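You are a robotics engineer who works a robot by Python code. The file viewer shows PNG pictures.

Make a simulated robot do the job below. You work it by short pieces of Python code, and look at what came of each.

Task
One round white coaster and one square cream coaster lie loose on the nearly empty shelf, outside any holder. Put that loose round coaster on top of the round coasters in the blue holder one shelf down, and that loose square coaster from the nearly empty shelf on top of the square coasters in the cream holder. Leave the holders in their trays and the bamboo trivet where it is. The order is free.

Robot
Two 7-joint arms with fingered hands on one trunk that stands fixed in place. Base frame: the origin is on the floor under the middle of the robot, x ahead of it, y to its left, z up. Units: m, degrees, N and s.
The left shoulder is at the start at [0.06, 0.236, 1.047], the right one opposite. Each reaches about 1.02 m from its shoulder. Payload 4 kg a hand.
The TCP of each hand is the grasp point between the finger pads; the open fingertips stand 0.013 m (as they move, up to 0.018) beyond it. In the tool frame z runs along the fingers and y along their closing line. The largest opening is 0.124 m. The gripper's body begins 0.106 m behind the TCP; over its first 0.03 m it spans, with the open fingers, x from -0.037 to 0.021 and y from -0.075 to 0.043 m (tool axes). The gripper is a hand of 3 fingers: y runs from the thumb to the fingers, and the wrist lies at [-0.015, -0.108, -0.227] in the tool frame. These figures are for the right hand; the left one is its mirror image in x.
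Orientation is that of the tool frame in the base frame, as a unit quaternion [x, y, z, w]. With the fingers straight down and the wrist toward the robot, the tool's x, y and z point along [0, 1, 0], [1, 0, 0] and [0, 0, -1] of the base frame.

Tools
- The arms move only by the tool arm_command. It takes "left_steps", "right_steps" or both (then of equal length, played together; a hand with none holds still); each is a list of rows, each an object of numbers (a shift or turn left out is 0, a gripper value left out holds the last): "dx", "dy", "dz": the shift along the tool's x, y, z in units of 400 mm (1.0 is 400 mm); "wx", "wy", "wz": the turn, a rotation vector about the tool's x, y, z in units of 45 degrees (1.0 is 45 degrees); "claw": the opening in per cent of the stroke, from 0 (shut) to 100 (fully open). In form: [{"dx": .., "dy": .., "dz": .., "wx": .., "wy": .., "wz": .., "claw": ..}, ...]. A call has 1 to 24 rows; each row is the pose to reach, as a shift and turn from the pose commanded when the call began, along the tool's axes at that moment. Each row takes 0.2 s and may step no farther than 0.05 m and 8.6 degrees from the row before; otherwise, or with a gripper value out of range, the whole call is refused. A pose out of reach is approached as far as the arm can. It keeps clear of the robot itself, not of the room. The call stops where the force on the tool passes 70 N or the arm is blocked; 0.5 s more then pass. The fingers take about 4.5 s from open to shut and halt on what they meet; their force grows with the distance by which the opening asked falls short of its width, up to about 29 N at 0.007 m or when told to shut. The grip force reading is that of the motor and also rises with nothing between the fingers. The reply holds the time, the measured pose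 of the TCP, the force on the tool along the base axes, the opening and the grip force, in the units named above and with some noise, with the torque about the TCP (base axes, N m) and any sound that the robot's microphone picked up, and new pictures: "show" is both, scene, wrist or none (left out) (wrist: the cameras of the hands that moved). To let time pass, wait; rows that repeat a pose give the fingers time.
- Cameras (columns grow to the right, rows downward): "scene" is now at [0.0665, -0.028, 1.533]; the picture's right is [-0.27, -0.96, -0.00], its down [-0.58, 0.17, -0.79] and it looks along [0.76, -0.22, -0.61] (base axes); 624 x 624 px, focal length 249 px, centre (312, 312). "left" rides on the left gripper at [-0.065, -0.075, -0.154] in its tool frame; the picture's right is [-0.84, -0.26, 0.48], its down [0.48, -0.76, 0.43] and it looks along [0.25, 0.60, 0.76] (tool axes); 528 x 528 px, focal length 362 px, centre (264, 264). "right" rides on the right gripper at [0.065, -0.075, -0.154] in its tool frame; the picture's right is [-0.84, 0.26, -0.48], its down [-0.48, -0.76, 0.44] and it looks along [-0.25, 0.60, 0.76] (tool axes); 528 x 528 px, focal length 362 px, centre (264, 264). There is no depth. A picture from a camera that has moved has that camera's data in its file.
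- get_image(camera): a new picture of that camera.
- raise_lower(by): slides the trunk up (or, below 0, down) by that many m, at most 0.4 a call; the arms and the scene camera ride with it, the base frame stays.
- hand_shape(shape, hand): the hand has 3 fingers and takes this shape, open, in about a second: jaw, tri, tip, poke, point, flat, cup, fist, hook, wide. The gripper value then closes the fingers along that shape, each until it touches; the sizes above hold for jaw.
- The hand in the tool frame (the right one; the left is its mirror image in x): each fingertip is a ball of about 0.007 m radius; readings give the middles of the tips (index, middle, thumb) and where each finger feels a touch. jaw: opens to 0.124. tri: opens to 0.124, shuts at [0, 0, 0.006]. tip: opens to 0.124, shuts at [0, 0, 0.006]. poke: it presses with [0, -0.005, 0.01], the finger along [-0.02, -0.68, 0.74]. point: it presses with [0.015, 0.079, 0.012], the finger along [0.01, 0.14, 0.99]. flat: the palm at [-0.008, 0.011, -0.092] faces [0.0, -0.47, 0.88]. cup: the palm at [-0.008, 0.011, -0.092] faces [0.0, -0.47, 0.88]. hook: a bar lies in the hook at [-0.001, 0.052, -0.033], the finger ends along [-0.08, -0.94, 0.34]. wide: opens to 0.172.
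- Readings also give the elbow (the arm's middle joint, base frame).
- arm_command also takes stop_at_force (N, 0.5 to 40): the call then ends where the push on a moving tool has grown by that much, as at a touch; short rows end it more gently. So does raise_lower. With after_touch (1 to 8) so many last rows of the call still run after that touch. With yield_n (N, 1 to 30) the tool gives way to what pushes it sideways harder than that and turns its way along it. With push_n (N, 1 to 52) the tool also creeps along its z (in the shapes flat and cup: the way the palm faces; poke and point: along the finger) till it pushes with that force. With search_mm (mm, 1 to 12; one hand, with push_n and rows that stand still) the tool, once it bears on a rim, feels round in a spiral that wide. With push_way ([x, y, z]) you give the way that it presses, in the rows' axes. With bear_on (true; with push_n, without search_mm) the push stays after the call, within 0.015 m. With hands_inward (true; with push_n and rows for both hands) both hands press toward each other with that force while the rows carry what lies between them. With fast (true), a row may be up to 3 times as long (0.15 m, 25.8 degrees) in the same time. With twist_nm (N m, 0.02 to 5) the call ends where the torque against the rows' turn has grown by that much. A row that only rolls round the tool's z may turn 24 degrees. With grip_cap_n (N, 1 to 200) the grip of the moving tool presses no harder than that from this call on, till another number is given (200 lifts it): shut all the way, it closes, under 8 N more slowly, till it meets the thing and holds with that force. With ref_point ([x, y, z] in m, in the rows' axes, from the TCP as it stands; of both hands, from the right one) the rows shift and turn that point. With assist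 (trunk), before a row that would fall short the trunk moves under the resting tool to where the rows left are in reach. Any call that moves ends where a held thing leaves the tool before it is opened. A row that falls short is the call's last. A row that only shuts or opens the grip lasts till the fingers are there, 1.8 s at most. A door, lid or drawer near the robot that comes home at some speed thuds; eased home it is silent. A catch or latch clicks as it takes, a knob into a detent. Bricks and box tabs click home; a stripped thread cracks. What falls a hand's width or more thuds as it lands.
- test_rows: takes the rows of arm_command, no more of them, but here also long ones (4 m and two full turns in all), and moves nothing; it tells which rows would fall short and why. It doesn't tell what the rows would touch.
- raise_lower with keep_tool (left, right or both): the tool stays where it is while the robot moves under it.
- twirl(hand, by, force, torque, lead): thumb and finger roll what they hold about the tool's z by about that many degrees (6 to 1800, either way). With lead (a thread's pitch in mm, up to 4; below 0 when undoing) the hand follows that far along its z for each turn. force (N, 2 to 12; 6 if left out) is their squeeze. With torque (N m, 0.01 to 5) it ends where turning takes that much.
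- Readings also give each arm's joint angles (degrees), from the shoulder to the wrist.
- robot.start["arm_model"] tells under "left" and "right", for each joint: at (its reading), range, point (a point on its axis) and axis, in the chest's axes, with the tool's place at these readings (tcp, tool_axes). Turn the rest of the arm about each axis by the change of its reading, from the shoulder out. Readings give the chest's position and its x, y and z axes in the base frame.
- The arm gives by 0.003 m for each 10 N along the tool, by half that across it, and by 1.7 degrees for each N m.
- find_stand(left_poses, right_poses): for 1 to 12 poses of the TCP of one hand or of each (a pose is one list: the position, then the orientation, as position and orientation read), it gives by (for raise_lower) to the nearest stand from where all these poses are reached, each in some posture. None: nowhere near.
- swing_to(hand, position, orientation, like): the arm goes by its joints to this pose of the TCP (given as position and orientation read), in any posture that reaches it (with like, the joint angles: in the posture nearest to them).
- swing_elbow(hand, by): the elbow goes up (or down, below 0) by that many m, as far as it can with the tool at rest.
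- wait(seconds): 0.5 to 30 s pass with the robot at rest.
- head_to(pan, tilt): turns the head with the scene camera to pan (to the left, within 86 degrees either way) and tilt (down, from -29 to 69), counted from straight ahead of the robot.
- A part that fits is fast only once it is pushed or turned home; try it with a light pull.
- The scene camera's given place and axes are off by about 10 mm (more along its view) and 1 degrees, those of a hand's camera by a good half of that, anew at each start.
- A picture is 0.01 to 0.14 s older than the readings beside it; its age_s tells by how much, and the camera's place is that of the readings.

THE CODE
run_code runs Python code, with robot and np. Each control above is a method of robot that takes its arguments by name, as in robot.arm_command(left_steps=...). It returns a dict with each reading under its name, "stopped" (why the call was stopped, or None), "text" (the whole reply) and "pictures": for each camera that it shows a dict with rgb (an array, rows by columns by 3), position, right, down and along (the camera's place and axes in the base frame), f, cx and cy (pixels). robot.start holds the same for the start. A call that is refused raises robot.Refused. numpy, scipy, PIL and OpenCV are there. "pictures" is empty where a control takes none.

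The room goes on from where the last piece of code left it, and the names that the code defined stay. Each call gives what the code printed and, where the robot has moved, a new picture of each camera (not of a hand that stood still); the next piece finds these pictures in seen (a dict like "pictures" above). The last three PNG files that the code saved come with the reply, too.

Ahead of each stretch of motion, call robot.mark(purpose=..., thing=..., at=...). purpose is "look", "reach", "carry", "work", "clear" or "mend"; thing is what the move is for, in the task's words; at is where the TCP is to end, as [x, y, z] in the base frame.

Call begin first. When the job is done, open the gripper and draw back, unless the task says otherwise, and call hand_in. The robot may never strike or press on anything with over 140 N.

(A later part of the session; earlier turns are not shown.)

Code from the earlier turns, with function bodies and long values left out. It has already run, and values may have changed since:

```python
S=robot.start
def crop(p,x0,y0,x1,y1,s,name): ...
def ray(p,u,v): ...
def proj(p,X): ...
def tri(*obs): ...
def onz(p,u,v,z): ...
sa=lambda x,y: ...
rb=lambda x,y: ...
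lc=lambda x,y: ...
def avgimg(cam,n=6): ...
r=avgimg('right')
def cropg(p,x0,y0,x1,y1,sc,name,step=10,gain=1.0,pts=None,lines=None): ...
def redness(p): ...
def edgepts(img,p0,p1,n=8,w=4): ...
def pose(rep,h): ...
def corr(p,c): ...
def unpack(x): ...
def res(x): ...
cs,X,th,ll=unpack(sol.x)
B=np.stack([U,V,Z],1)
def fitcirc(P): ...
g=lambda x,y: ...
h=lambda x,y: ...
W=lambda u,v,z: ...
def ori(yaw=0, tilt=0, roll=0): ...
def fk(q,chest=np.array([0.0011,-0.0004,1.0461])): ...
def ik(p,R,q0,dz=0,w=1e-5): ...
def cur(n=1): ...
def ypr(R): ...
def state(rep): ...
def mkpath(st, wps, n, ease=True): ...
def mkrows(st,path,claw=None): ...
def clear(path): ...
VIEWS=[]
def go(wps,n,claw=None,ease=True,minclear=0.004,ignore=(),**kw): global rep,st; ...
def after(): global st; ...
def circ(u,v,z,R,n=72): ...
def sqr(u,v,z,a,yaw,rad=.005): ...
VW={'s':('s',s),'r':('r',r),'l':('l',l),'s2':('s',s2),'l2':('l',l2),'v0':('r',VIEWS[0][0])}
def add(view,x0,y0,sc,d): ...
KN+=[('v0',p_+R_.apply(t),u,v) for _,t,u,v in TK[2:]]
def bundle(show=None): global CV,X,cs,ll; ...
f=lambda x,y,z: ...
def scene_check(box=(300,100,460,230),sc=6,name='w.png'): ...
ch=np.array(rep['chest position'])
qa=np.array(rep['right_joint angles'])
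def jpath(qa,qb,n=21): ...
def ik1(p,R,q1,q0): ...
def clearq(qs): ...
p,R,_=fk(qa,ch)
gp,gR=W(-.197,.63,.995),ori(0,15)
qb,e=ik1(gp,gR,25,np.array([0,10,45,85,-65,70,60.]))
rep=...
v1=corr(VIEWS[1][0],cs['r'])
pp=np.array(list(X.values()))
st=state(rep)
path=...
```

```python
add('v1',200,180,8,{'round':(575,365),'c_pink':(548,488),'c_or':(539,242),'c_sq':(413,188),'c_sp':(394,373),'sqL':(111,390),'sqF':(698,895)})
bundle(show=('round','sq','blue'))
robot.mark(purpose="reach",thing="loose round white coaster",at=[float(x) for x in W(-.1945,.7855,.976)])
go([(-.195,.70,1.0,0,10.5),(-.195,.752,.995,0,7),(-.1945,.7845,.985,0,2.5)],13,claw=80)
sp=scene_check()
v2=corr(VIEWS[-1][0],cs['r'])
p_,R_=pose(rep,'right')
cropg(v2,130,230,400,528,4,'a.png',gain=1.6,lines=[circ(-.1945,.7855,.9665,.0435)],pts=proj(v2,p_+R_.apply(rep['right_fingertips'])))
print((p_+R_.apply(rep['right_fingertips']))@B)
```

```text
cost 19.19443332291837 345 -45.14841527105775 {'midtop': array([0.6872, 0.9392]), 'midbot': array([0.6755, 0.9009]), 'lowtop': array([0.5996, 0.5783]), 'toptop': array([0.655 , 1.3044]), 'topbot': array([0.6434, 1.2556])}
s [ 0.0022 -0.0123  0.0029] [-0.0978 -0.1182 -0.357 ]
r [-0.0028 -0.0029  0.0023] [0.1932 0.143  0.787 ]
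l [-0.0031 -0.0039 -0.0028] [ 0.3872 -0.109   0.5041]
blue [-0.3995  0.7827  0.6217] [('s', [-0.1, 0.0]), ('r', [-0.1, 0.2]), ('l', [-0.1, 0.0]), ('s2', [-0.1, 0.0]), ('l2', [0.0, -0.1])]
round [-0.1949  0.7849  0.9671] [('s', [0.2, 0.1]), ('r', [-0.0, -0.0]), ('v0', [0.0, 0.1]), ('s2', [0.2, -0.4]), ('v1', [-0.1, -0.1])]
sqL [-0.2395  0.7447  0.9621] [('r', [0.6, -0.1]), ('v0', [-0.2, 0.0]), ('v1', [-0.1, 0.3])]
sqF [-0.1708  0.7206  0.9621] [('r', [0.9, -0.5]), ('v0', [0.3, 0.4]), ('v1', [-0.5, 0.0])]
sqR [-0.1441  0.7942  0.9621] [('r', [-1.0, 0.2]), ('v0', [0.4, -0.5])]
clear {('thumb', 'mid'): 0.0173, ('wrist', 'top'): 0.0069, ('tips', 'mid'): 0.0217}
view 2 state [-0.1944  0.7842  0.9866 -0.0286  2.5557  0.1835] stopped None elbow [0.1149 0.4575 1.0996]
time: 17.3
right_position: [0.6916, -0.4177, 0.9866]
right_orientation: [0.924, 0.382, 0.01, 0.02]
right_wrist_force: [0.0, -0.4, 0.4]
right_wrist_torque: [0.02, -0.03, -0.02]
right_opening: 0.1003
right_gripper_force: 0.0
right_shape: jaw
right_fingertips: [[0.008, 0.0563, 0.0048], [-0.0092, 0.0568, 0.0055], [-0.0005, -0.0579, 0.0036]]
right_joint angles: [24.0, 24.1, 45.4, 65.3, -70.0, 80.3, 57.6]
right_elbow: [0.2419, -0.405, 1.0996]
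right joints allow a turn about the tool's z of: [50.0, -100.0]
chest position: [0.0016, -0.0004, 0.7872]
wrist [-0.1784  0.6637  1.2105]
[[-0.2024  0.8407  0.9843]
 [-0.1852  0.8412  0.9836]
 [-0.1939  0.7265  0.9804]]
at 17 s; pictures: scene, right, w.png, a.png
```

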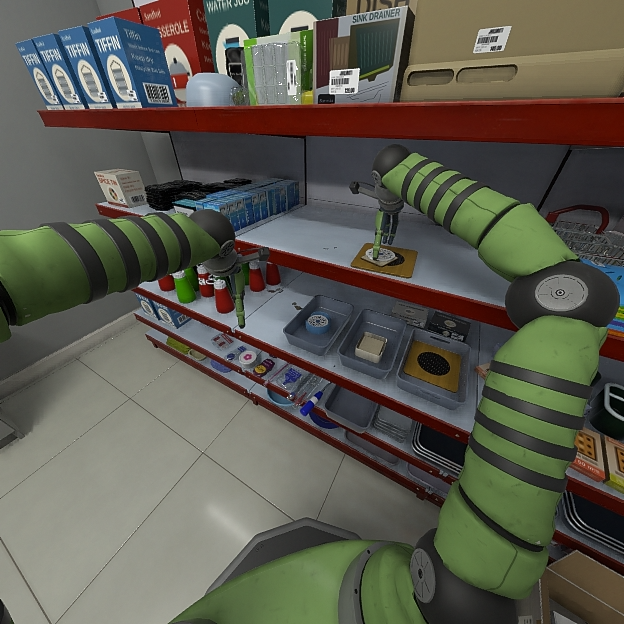

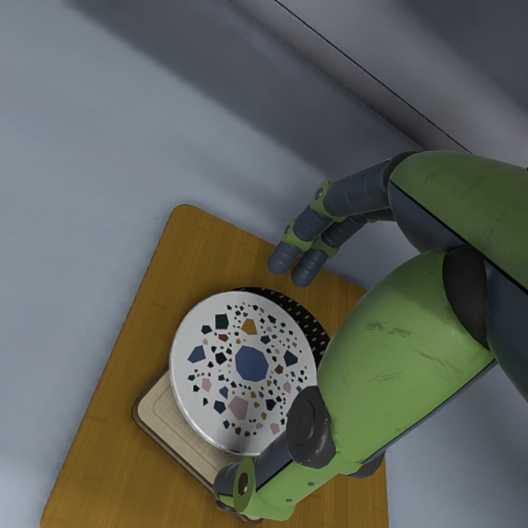

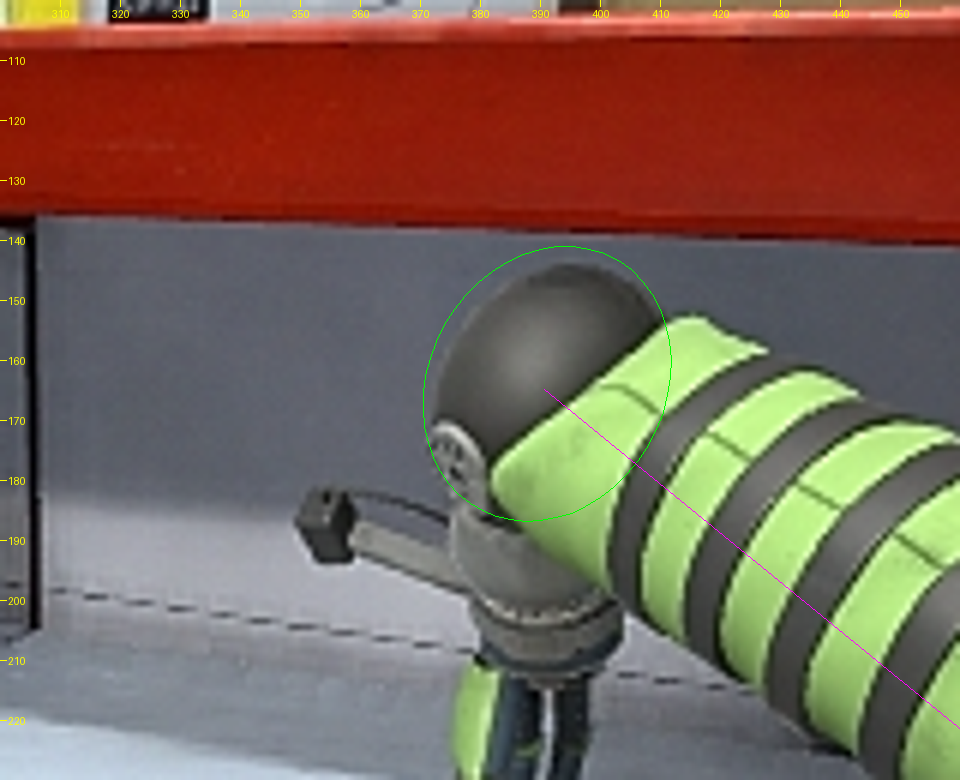

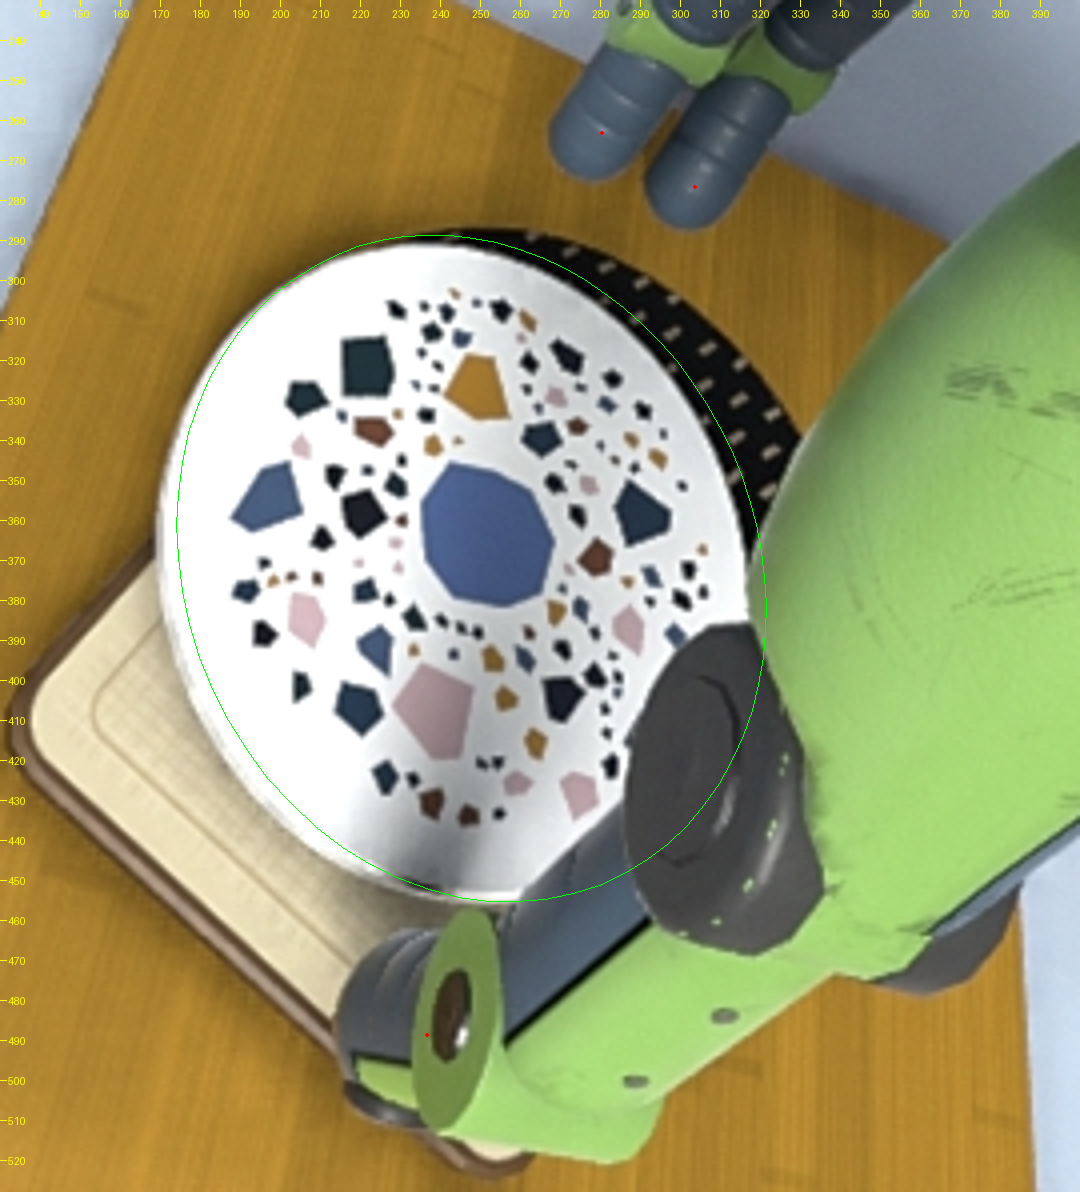

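```python
VW['v2']=('r',VIEWS[2][0])
add('v2',130,230,4,{'round':(486,534),'c_pink':(436,710),'c_or':(479,388),'c_sq':(367,367),'c_tri':(641,514),'c_sp':(306,617),'c_pl':(579,793),'c_p2':(629,630),'sqL':(30,715)})
KN+=[('v2',p_+R_.apply([.008,.0566,.005]),130+593/4,230+136/4),('v2',p_+R_.apply([-.009,.0566,.005]),130+689/4,230+185/4)]
bundle(show=('round','sq','blue','c_'))
zr=X['round'][2]
f=lambda x,y,z:onz(CV['v2'],130+x/4,230+y/4,z)@B
print(fitcirc([f(x,y,zr-.0007) for x,y in [(430,243),(540,268),(640,340),(710,440),(745,570),(300,280),(205,380)]]+[f(x,y,zr-.004) for x,y in [(157,520),(180,680),(260,810),(370,885),(480,903)]]))
for k,Wp,u,v in KN: print(k,proj(CV[k],Wp)-[u,v])
```

```text
cost 23.11005204815437 373 -45.142551750008955 {'midtop': array([0.6869, 0.9391]), 'midbot': array([0.6749, 0.9009]), 'lowtop': array([0.5979, 0.5801]), 'toptop': array([0.655 , 1.3044]), 'topbot': array([0.6415, 1.2565])}
s [ 0.0018 -0.0126  0.0025] [-0.1364 -0.108  -0.3549]
r [-0.0021 -0.0031  0.0017] [0.1405 0.0062 0.8056]
l [-0.003  -0.0042 -0.0036] [ 0.2987 -0.1227  0.5731]
blue [-0.3987  0.7808  0.6229] [('s', [-0.1, 0.0]), ('r', [-0.1, 0.2]), ('l', [-0.1, 0.0]), ('s2', [-0.1, -0.0]), ('l2', [0.0, -0.1])]
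round [-0.1952  0.7848  0.9669] [('s', [0.2, 0.1]), ('r', [0.1, -0.0]), ('v0', [-0.0, 0.1]), ('s2', [0.1, -0.4]), ('v1', [-0.1, -0.1]), ('v2', [0.0, 0.0])]
c_pink [-0.1955  0.7611  0.9668] [('r', [-0.2, 0.1]), ('v0', [0.2, -0.2]), ('v1', [0.0, -0.1]), ('v2', [-0.1, 0.1])]
c_or [-0.202   0.8042  0.9668] [('r', [0.0, -0.3]), ('v0', [0.0, 0.2]), ('v1', [0.1, 0.0]), ('v2', [-0.0, -0.1])]
c_sq [-0.2182  0.7993  0.967 ] [('r', [-0.0, 0.0]), ('v0', [-0.1, 0.2]), ('v1', [-0.1, 0.1]), ('v2', [0.1, -0.2])]
c_tri [-0.1731  0.7977  0.9669] [('r', [0.0, -0.0]), ('v0', [-0.3, 0.1]), ('v2', [0.2, -0.0])]
c_sp [-0.2149  0.765   0.9669] [('r', [0.2, 0.2]), ('v0', [0.0, -0.0]), ('v1', [-0.2, -0.2]), ('v2', [0.0, 0.1])]
c_pl [-0.174   0.7587  0.9669] [('r', [0.0, 0.0]), ('v0', [-0.1, -0.1]), ('v2', [0.1, 0.1])]
c_p2 [-0.1715  0.7811  0.9669] [('r', [-0.1, -0.0]), ('v0', [-0.1, 0.1]), ('v2', [0.1, -0.1])]
sqL [-0.2397  0.7447  0.9619] [('r', [0.9, 0.0]), ('v0', [0.1, -0.2]), ('v1', [0.0, 0.3]), ('v2', [-0.3, 0.1])]
sqF [-0.1709  0.7203  0.9619] [('r', [0.9, -0.4]), ('v0', [0.3, 0.3]), ('v1', [-0.6, 0.1])]
sqR [-0.1443  0.7939  0.9618] [('r', [-1.0, 0.2]), ('v0', [0.4, -0.5])]
(array([-0.1949,  0.7845]), np.float64(0.04307310614155391), array([ 0.0001,  0.0004,  0.0003,  0.0002, -0.0005, -0.0005, -0.0004,
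        0.    ,  0.0002,  0.0004,  0.0002, -0.0004]))
s [0.0767 0.2139]
s [0.0732 0.5202]
s [-0.5796 -0.3253]
s [-0.1313 -0.9045]
r [0.2531 0.4822]
r [0.0292 1.1036]
l [-0.3383 -0.2867]
l [0.2221 0.1708]
s2 [0.5593 0.3579]
s2 [-0.0253  0.3327]
s2 [-0.6045  0.5007]
v0 [ 0.0526 -1.0994]
v0 [ 0.1551 -1.0659]
v2 [ 0.0701 -0.8696]
v2 [-0.349  0.35 ]
at 17 s; pictures: none, as the robot has not moved
```

```python
def gopath(path,claw=None,**kw):
    global rep,st
    st=state(rep); path=np.array(path); print('clear',clear(path))
    rows=mkrows(st,path,claw); t=robot.test_rows(right_steps=rows)['text']
    if not t.startswith('every row'): raise Exception(t)
    rep=robot.arm_command(right_steps=rows,show='wrist',**kw); after()
st=state(rep)
a=(-.1949,.7848,.9765,0,0,0)
path=np.r_[mkpath(st,[a],5),mkpath(np.array(a),[(-.1949,.7848,.9715,0,0,0)],11,ease=False)]
gopath(path,claw=76,stop_at_force=1.5)
```

```text
clear {('wrist', 'top'): 0.0064, ('tips', 'mid'): 0.0055, ('thumb', 'mid'): 0.0065}
view 3 state [-0.1948  0.7846  0.9756  0.0815  0.062  -0.1497] stopped stopped in row 9 (right hand): the force on the tool changed by as much as was asked; the commanded pose now lies on the row's line, as far along as the tool got elbow [0.1083 0.4633 1.0925]
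time: 19.7
right_position: [0.6922, -0.4177, 0.9756]
right_orientation: [0.924, 0.383, -0.001, 0.001]
right_wrist_force: [0.6, -0.6, 1.4]
right_wrist_torque: [0.06, 0.1, -0.01]
right_opening: 0.0948
right_gripper_force: 0.0
right_shape: jaw
right_fingertips: [[0.0078, 0.0544, 0.0044], [-0.0089, 0.0548, 0.0047], [0.0008, -0.0562, 0.0073]]
right_touch: [-, -, [0.0004, -0.0563, 0.0132]]
right_joint angles: [23.8, 25.7, 45.2, 63.7, -68.7, 81.6, 56.5]
right_elbow: [0.2507, -0.4044, 1.0925]
right joints allow a turn about the tool's z of: [50.0, -100.0]
chest position: [0.0015, -0.0004, 0.7872]
stopped in row 9 (right hand): the force on the tool changed by as much as was asked; the commanded pose now lies on the row's line, as far along as the tool got
at 20 s; pictures: scene, right
```

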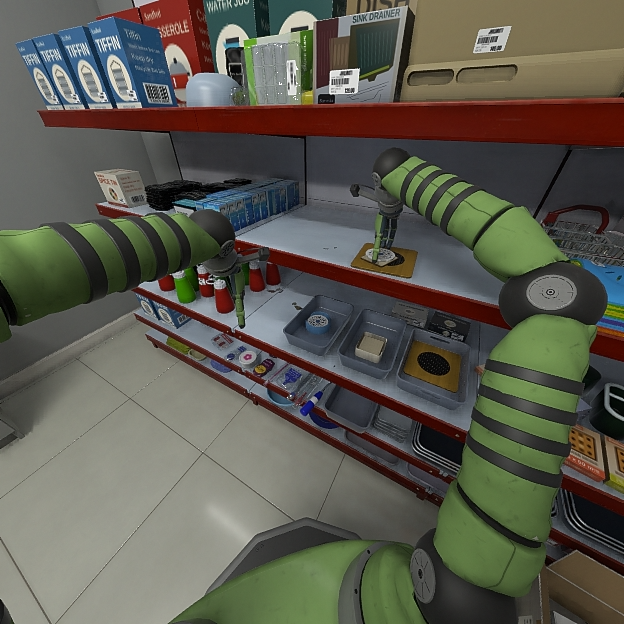

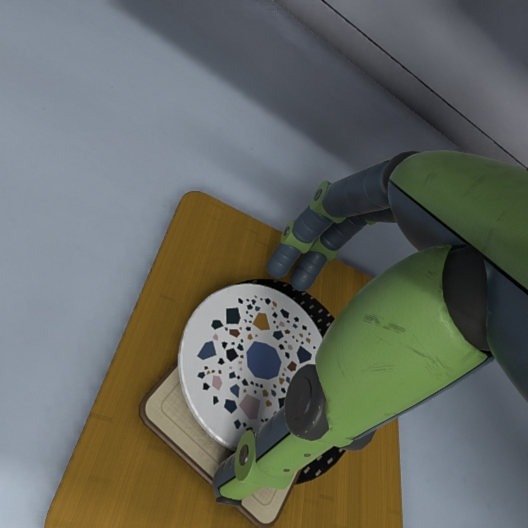

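```python
def toolcam():
    # right camera in the tool frame, mean over the views, with the fitted offset
    Ps=[];Ms=[]
    for p,rp in [(r,S)]+VIEWS:
        a,R=pose(rp,'right'); Ps.append(R.inv().apply(p['position']-a)); Ms.append(R.inv().apply(np.array([p['right'],p['down'],p['along']])))
    q=dict(r);q['position']=np.mean(Ps,0);q['right'],q['down'],q['along']=np.mean(Ms,0); return q
TC0=toolcam(); TC=corr(TC0,cs['r']); print(TC0['position'])
def onx(u,v,x):
    o,d=ray(TC,u,v);return o+d*(x-o[0])/d[0]
print(onx(243,484,.0095),onx(244,457,.0095),onx(306,418,.014),onx(303,396,.014))
v3=corr(VIEWS[-1][0],cs['r']);p_,R_=pose(rep,'right')
cropg(v3,130,230,400,528,4,'a.png',gain=1.6,lines=[circ(-.1949,.7845,.9665,.043)],pts=proj(v3,p_+R_.apply(rep['right_fingertips'])))
sp=scene_check((340,200,430,285),10)
```

```text
[ 0.0665 -0.0765 -0.1543]
[ 0.0095 -0.0588 -0.0247] [ 0.0095 -0.0502 -0.02  ] [ 0.014  -0.0432 -0.0639] [ 0.014  -0.0364 -0.0602]
wrist [-0.1812  0.6748  1.204 ]
at 20 s; pictures: a.png, w.png
```

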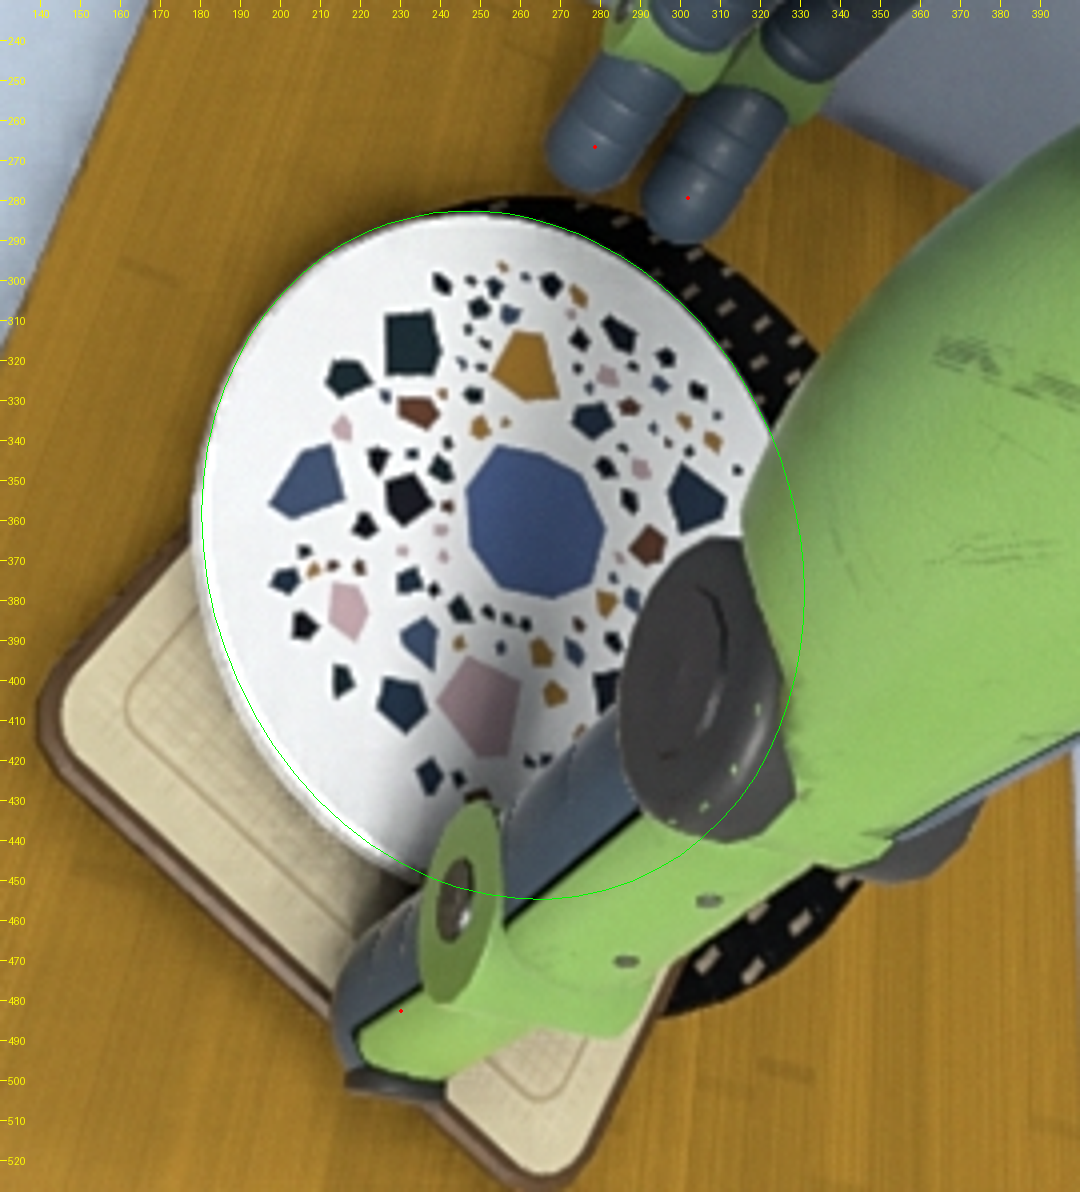

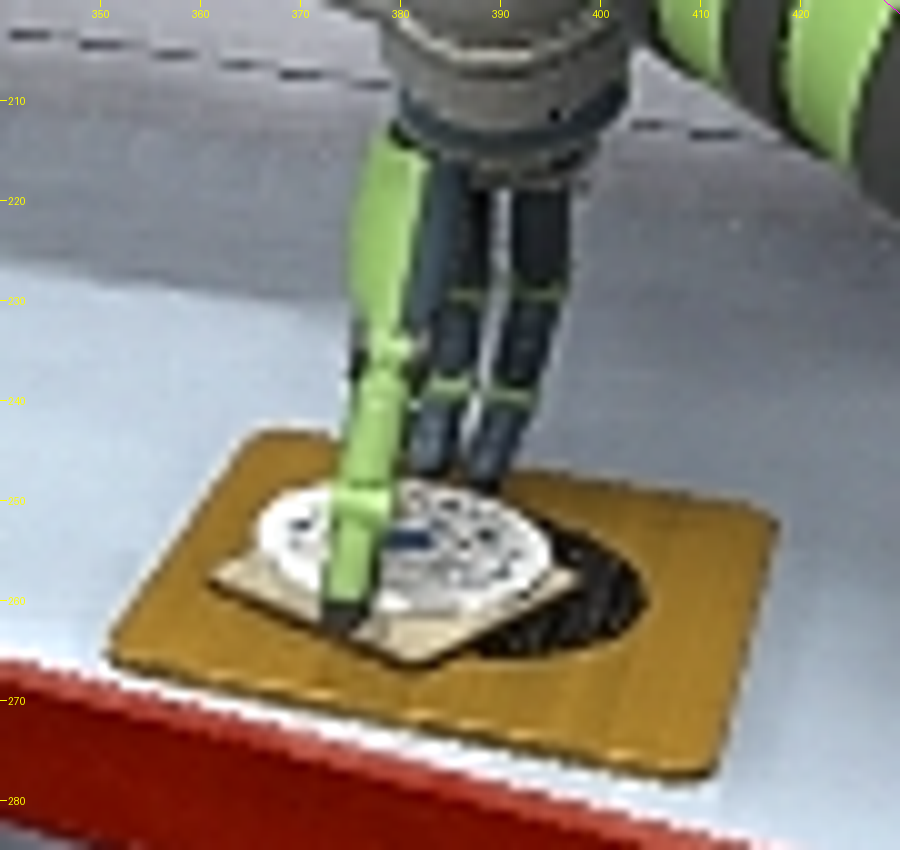

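```python
st=state(rep)
a=(-.1949,.7849,.9740,0,-2,0)
path=np.r_[mkpath(st,[a],2),[a]*4]
gopath(path,claw=[76,76,58,58,58,58],grip_cap_n=6)
v4=corr(VIEWS[-1][0],cs['r']);p_,R_=pose(rep,'right')
cropg(v4,130,230,400,528,4,'a.png',gain=1.6,lines=[circ(-.1949,.7845,.9665,.043)],pts=proj(v4,p_+R_.apply(rep['right_fingertips'])))
print((p_+R_.apply(rep['right_fingertips']))@B)
```

```text
clear {('wrist', 'top'): 0.0099, ('tips', 'mid'): 0.0058, ('thumb', 'mid'): 0.0108}
view 4 state [-0.197   0.7844  0.9735 -0.0216 -2.1689  0.1527] stopped None elbow [0.1032 0.4676 1.0911]
time: 22.2
right_position: [0.6935, -0.416, 0.9735]
right_orientation: [0.924, 0.382, -0.006, -0.018]
right_wrist_force: [0.2, -0.9, 2.1]
right_mean force: [-0.68, -0.31, 1.64]
right_wrist_torque: [0.02, 0.03, 0.03]
right_opening: 0.0859
right_gripper_force: 5.6
right_shape: jaw
right_fingertips: [[0.0077, 0.0474, 0.0048], [-0.0097, 0.0488, 0.0052], [0.0004, -0.0464, 0.0058]]
right_touch: [[0.0079, 0.0433, 0.0051], [-0.0089, 0.0419, 0.0048], [0.0008, -0.0421, 0.0074]]
right_joint angles: [23.4, 26.8, 45.2, 61.4, -67.5, 83.2, 55.1]
right_elbow: [0.2573, -0.4038, 1.0911]
right joints allow a turn about the tool's z of: [50.0, -100.0]
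chest position: [0.0015, -0.0004, 0.7872]
[[-0.2046  0.8315  0.9669]
 [-0.1872  0.8329  0.9664]
 [-0.1974  0.7378  0.9695]]
at 22 s; pictures: scene, right, a.png
```

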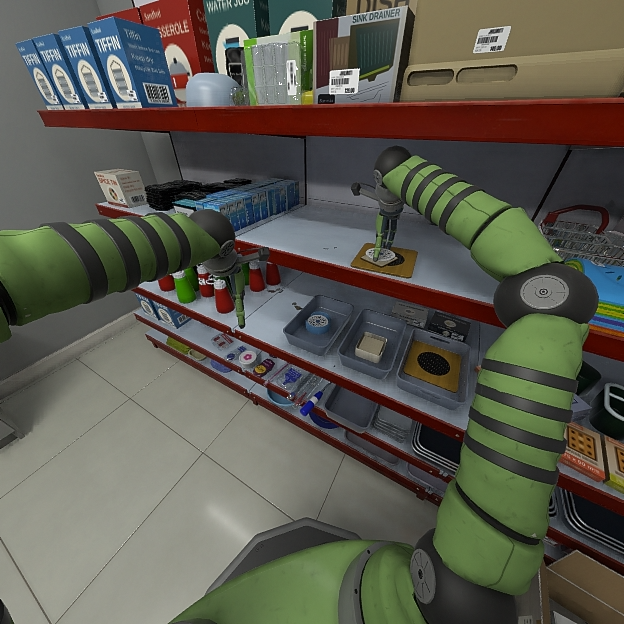

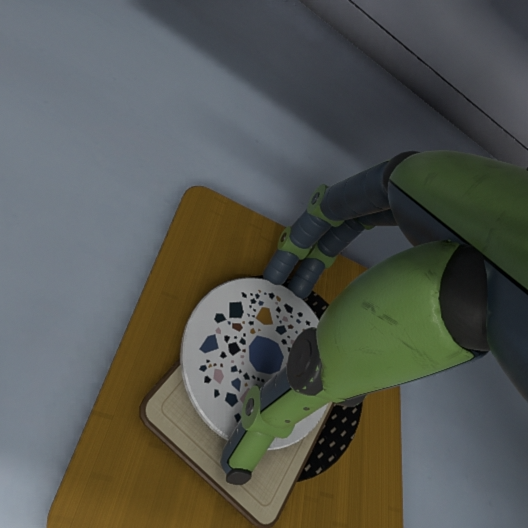

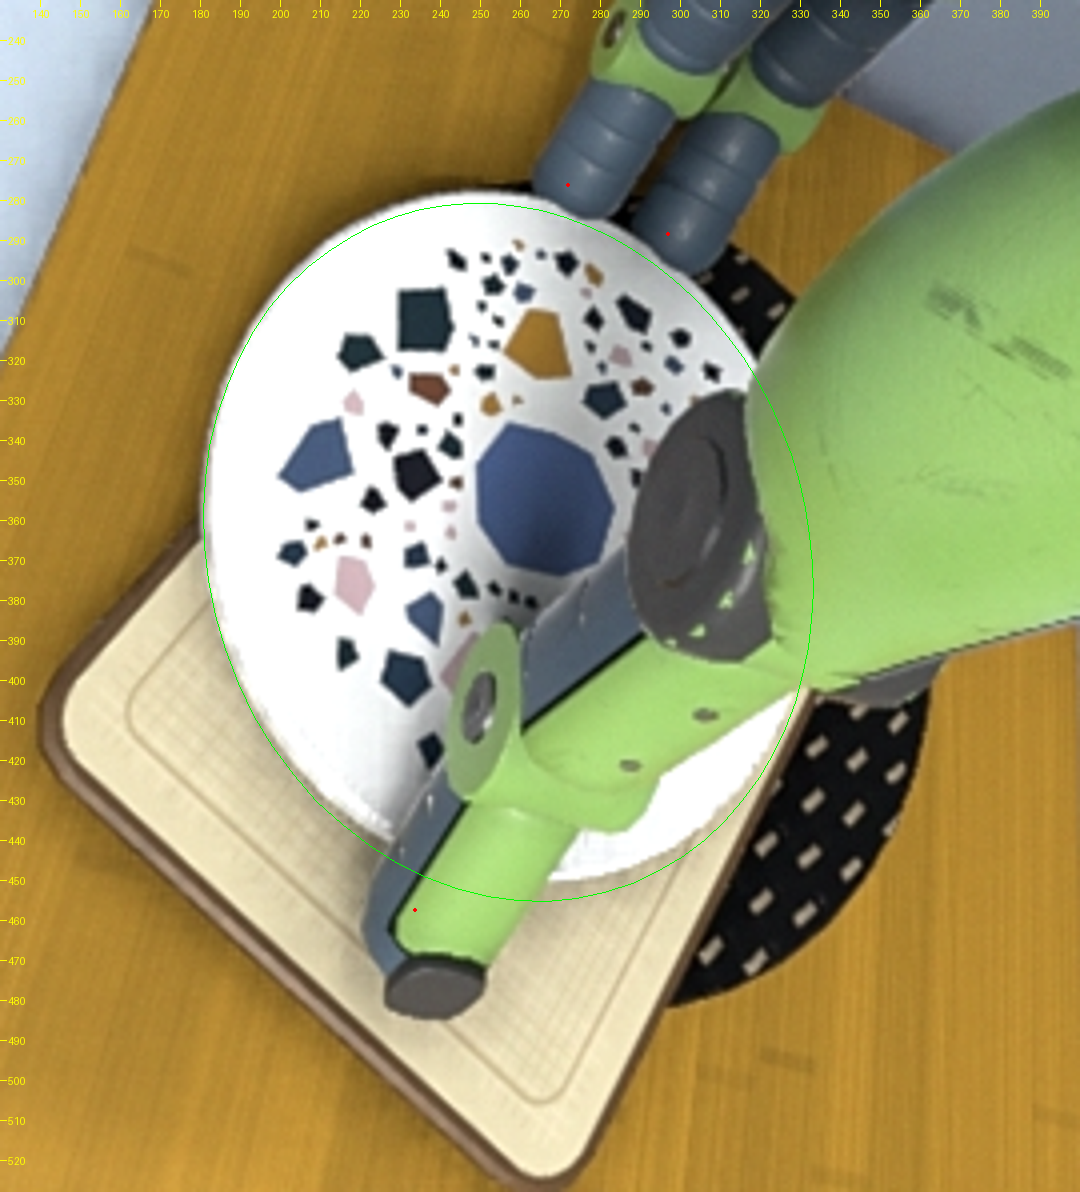

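```python
robot.mark(purpose="carry",thing="loose round white coaster",at=[float(x) for x in W(-.398,.783,.65)])
print(onx(250,407,.0095))
go([(-.196,.785,.980,0,-.8),(-.196,.782,.987,0,2.8),(-.196,.765,.994,0,6.5)],8)
v5=corr(VIEWS[-1][0],cs['r']);p_,R_=pose(rep,'right')
cropg(v5,130,230,400,528,4,'a.png',gain=1.3,pts=proj(v5,p_+R_.apply(rep['right_fingertips'])))
```

```text
[ 0.0095 -0.0312 -0.0134]
clear {('wrist', 'top'): 0.0054, ('tips', 'mid'): 0.0067, ('thumb', 'mid'): 0.0119}
view 5 state [-0.1962  0.7719  0.9903  0.0277  5.5113 -0.1725] stopped stopped in row 6 (right hand): the held thing left the tool; the commanded pose is now the measured one elbow [0.1226 0.4453 1.1113]
time: 23.8
right_position: [0.6842, -0.4077, 0.9903]
right_orientation: [0.923, 0.382, 0.017, 0.045]
right_wrist_force: [0.2, 0.3, -0.5]
right_wrist_torque: [0.02, -0.01, 0.01]
right_opening: 0.0712
right_gripper_force: 0.0
right_shape: jaw
right_fingertips: [[0.0083, 0.0425, 0.0051], [-0.0092, 0.0434, 0.0052], [0.0001, -0.0433, 0.0063]]
right_joint angles: [23.5, 21.4, 44.4, 69.8, -71.1, 78.4, 60.7]
right_elbow: [0.2278, -0.4018, 1.1113]
right joints allow a turn about the tool's z of: [60.0, -110.0]
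chest position: [0.0015, -0.0004, 0.7872]
stopped in row 6 (right hand): the held thing left the tool; the commanded pose is now the measured one
at 24 s; pictures: scene, right, a.png
```

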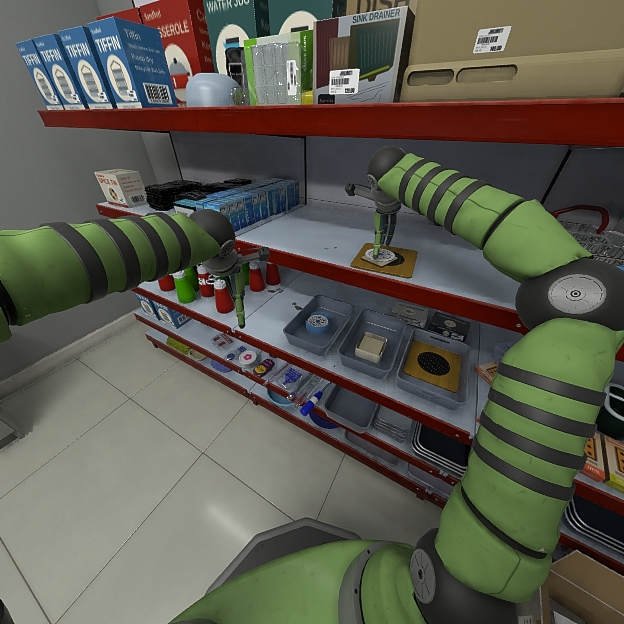

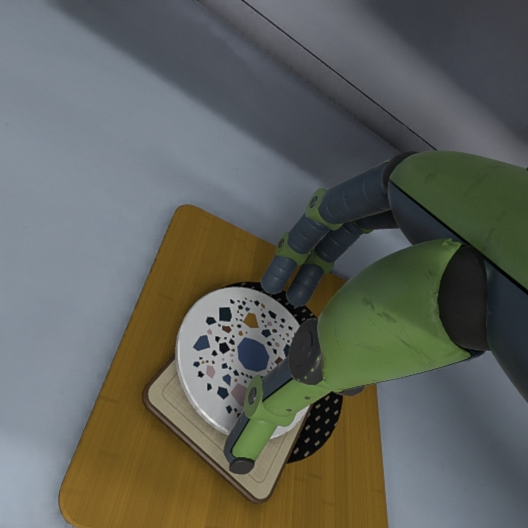

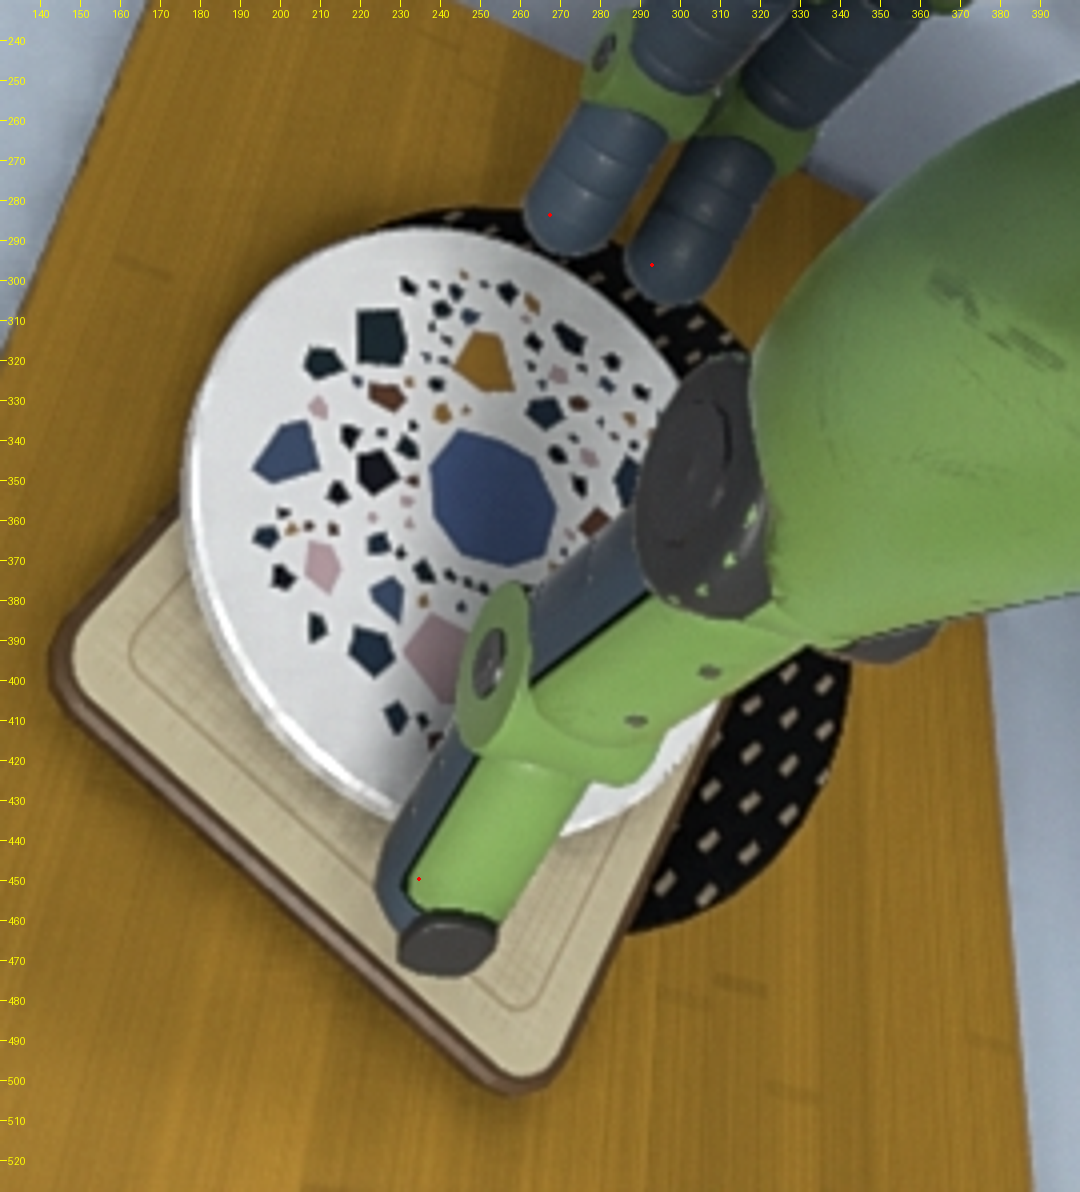

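```python
f=lambda x,y,z:onz(v5,130+x/4,230+y/4,z)@B
print('round now',f(492,498,.9669),'was',X['round']@B,'sqL',f(72,665,.9619),'sqF',f(522,1077,.9619))
print('thumb IP',onx(130+489/4,230+662/4,.0095),'MCP',onx(130+690/4,230+470/4,.014),'index DIP',onx(130+604/4,230+52/4,.015))
cropg(CV['v0'],100,340,330,528,5,'a.png',gain=1.5)
cropg(CV['v1'],150,230,360,420,5.5,'b.png',gain=1.5)
cropg(CV['l2'],115,0,235,90,8,'c.png',gain=1.5)
```

```text
round now [-0.1934  0.7827  0.9669] was [-0.1952  0.7848  0.9669] sqL [-0.2376  0.7422  0.9619] sqF [-0.1699  0.7186  0.9619]
thumb IP [ 0.0095 -0.0263 -0.0125] MCP [ 0.014  -0.0186 -0.0541] index DIP [ 0.015   0.0602 -0.0079]
at 24 s; pictures: a.png, b.png, c.png
```

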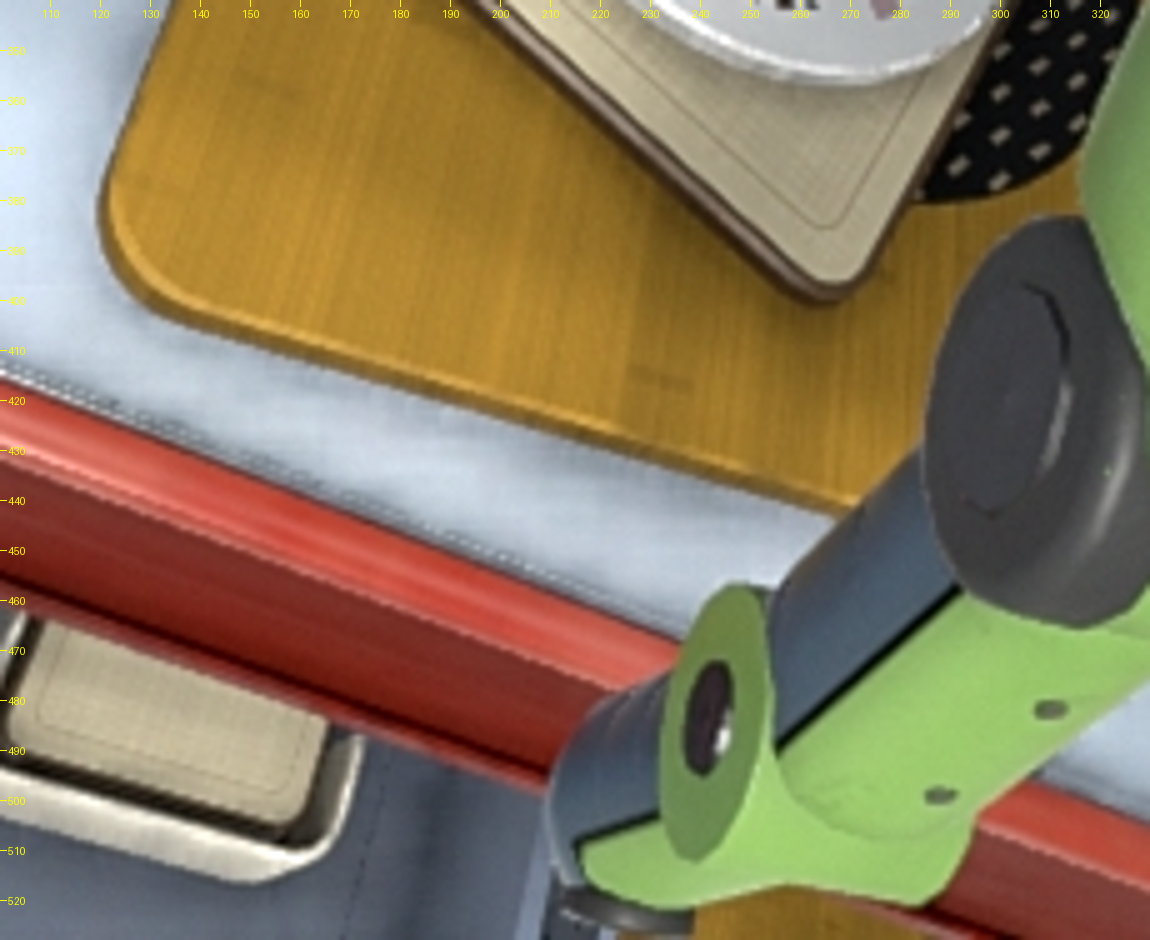

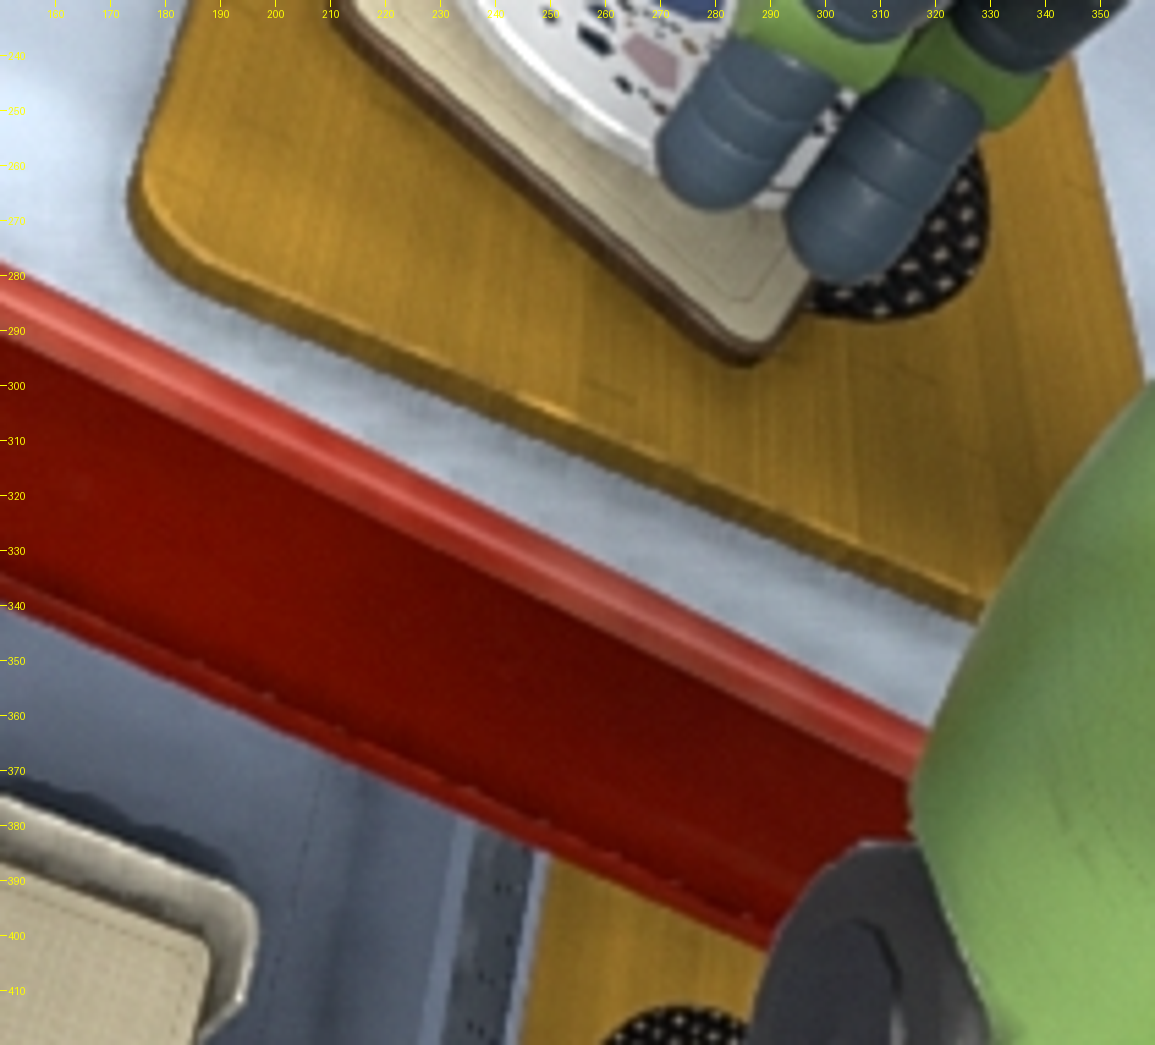

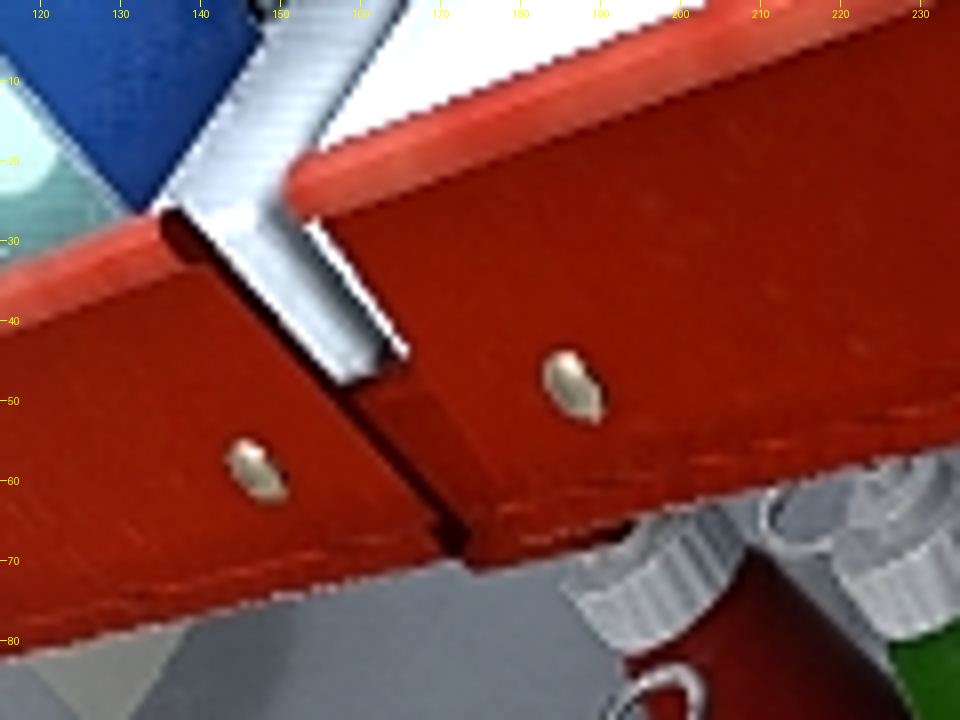

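```python
def line3(a,b):
    # a,b: (cam,(u,v),(u,v)) -> function of U giving (V,z)
    Ns=[];ds=[]
    for c,p0,p1 in (a,b):
        o,d0=ray(c,*p0);_,d1=ray(c,*p1);N=np.cross(d0,d1);N/=np.linalg.norm(N);Ns.append(N@B);ds.append(N@o)
    Ns=np.array(Ns);ds=np.array(ds)
    return [np.r_[u,np.linalg.solve(Ns[:,1:],ds-Ns[:,0]*u)] for u in (-.24,-.2,-.17)]
A=lambda x,y:(100+x/5,340+y/5);Bq=lambda x,y:(150+x/5.5,230+y/5.5)
print('trivet top edge',line3((CV['v0'],A(230,323),A(850,502)),(CV['v1'],Bq(240,278),Bq(960,595))))
print('trivet bottom edge',line3((CV['v0'],A(230,341),A(830,516)),(CV['v1'],Bq(240,308),Bq(960,620))))
print('lip back',line3((CV['v0'],A(10,383),A(670,640)),(CV['v1'],Bq(10,265),Bq(920,728))))
print('lip front',line3((CV['v0'],A(10,452),A(610,688)),(CV['v1'],Bq(10,330),Bq(905,781))))
print('lip bottom',line3((CV['v0'],A(30,614),A(545,793)),(CV['v1'],Bq(10,610),Bq(765,950))))
print('trivet left',onz(CV['v0'],*A(170,0),.956)@B,onz(CV['v0'],*A(108,190),.956)@B,onz(CV['v0'],*A(130,275),.956)@B)
print('sq near bottom',line3((CV['v0'],(165+130/7,240+655/7),(165+620/7,240+1095/7)),(CV['v1'],(200+130/8,180+487/8),(200+630/8,180+910/8))))
print('sq near cream',line3((CV['v0'],(165+135/7,240+600/7),(165+660/7,240+1075/7)),(CV['v1'],(200+150/8,180+440/8),(200+660/8,180+878/8))))
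for x in (.013,.015,.017,.02,.023):
    a=onx(130+604/4,230+52/4,x);b=onx(291.5,219,x);print(x,a,np.linalg.norm(a-[.008,.0428,.005]),b,np.linalg.norm(b-[.008,.069,.005]))
print('index DIP open (tool)',pose(S,'right')[1].inv().apply(tri((CV['r'],291.5,219),(CV['s2'],491,214.4),(CV['s'],443.6,325))[0]-pose(S,'right')[0]))
print('thumb IP open (tool)',pose(S,'right')[1].inv().apply(tri((CV['r'],240.8,483),(CV['s2'],574,236.5),(CV['s'],490.5,362.3))[0]-pose(S,'right')[0]))
```

```text
trivet top edge [array([-0.24  ,  0.6904,  0.9569]), array([-0.2   ,  0.6949,  0.9559]), array([-0.17  ,  0.6983,  0.9551])]
trivet bottom edge [array([-0.24  ,  0.6904,  0.9522]), array([-0.2   ,  0.6945,  0.9517]), array([-0.17  ,  0.6976,  0.9513])]
lip back [array([-0.24  ,  0.6788,  0.9535]), array([-0.2   ,  0.6788,  0.9532]), array([-0.17  ,  0.6789,  0.9529])]
lip front [array([-0.24  ,  0.6744,  0.9487]), array([-0.2   ,  0.6739,  0.9488]), array([-0.17  ,  0.6735,  0.9489])]
lip bottom [array([-0.24  ,  0.6732,  0.9031]), array([-0.2   ,  0.6734,  0.903 ]), array([-0.17  ,  0.6736,  0.9029])]
trivet left [-0.2576  0.7214  0.956 ] [-0.2544  0.6988  0.956 ] [-0.2486  0.6917  0.956 ]
sq near bottom [array([-0.24  ,  0.74  ,  0.9582]), array([-0.2   ,  0.7258,  0.9588]), array([-0.17  ,  0.7152,  0.9592])]
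sq near cream [array([-0.24  ,  0.7413,  0.9631]), array([-0.2   ,  0.7273,  0.9631]), array([-0.17  ,  0.7168,  0.9632])]
0.013 [ 0.013   0.0651 -0.0026] 0.024097144067739364 [ 0.013   0.0813 -0.008 ] 0.01858460272195996
0.015 [ 0.015   0.0602 -0.0079] 0.022777857734543265 [ 0.015   0.0758 -0.0132] 0.020621679672346592
0.017 [ 0.017   0.0553 -0.0133] 0.0238939561484266 [ 0.017   0.0703 -0.0183] 0.025039609243703034
0.02 [ 0.02    0.0479 -0.0213] 0.0293713965304035 [ 0.02    0.062  -0.0261] 0.03403037010768906
0.023 [ 0.023   0.0405 -0.0294] 0.03756039766737392 [ 0.023   0.0538 -0.0338] 0.04430959233776323
index DIP open (tool) [ 0.0165  0.0711 -0.0167]
thumb IP open (tool) [ 0.0091 -0.0586 -0.0224]
at 24 s; pictures: none, as the robot has not moved
```

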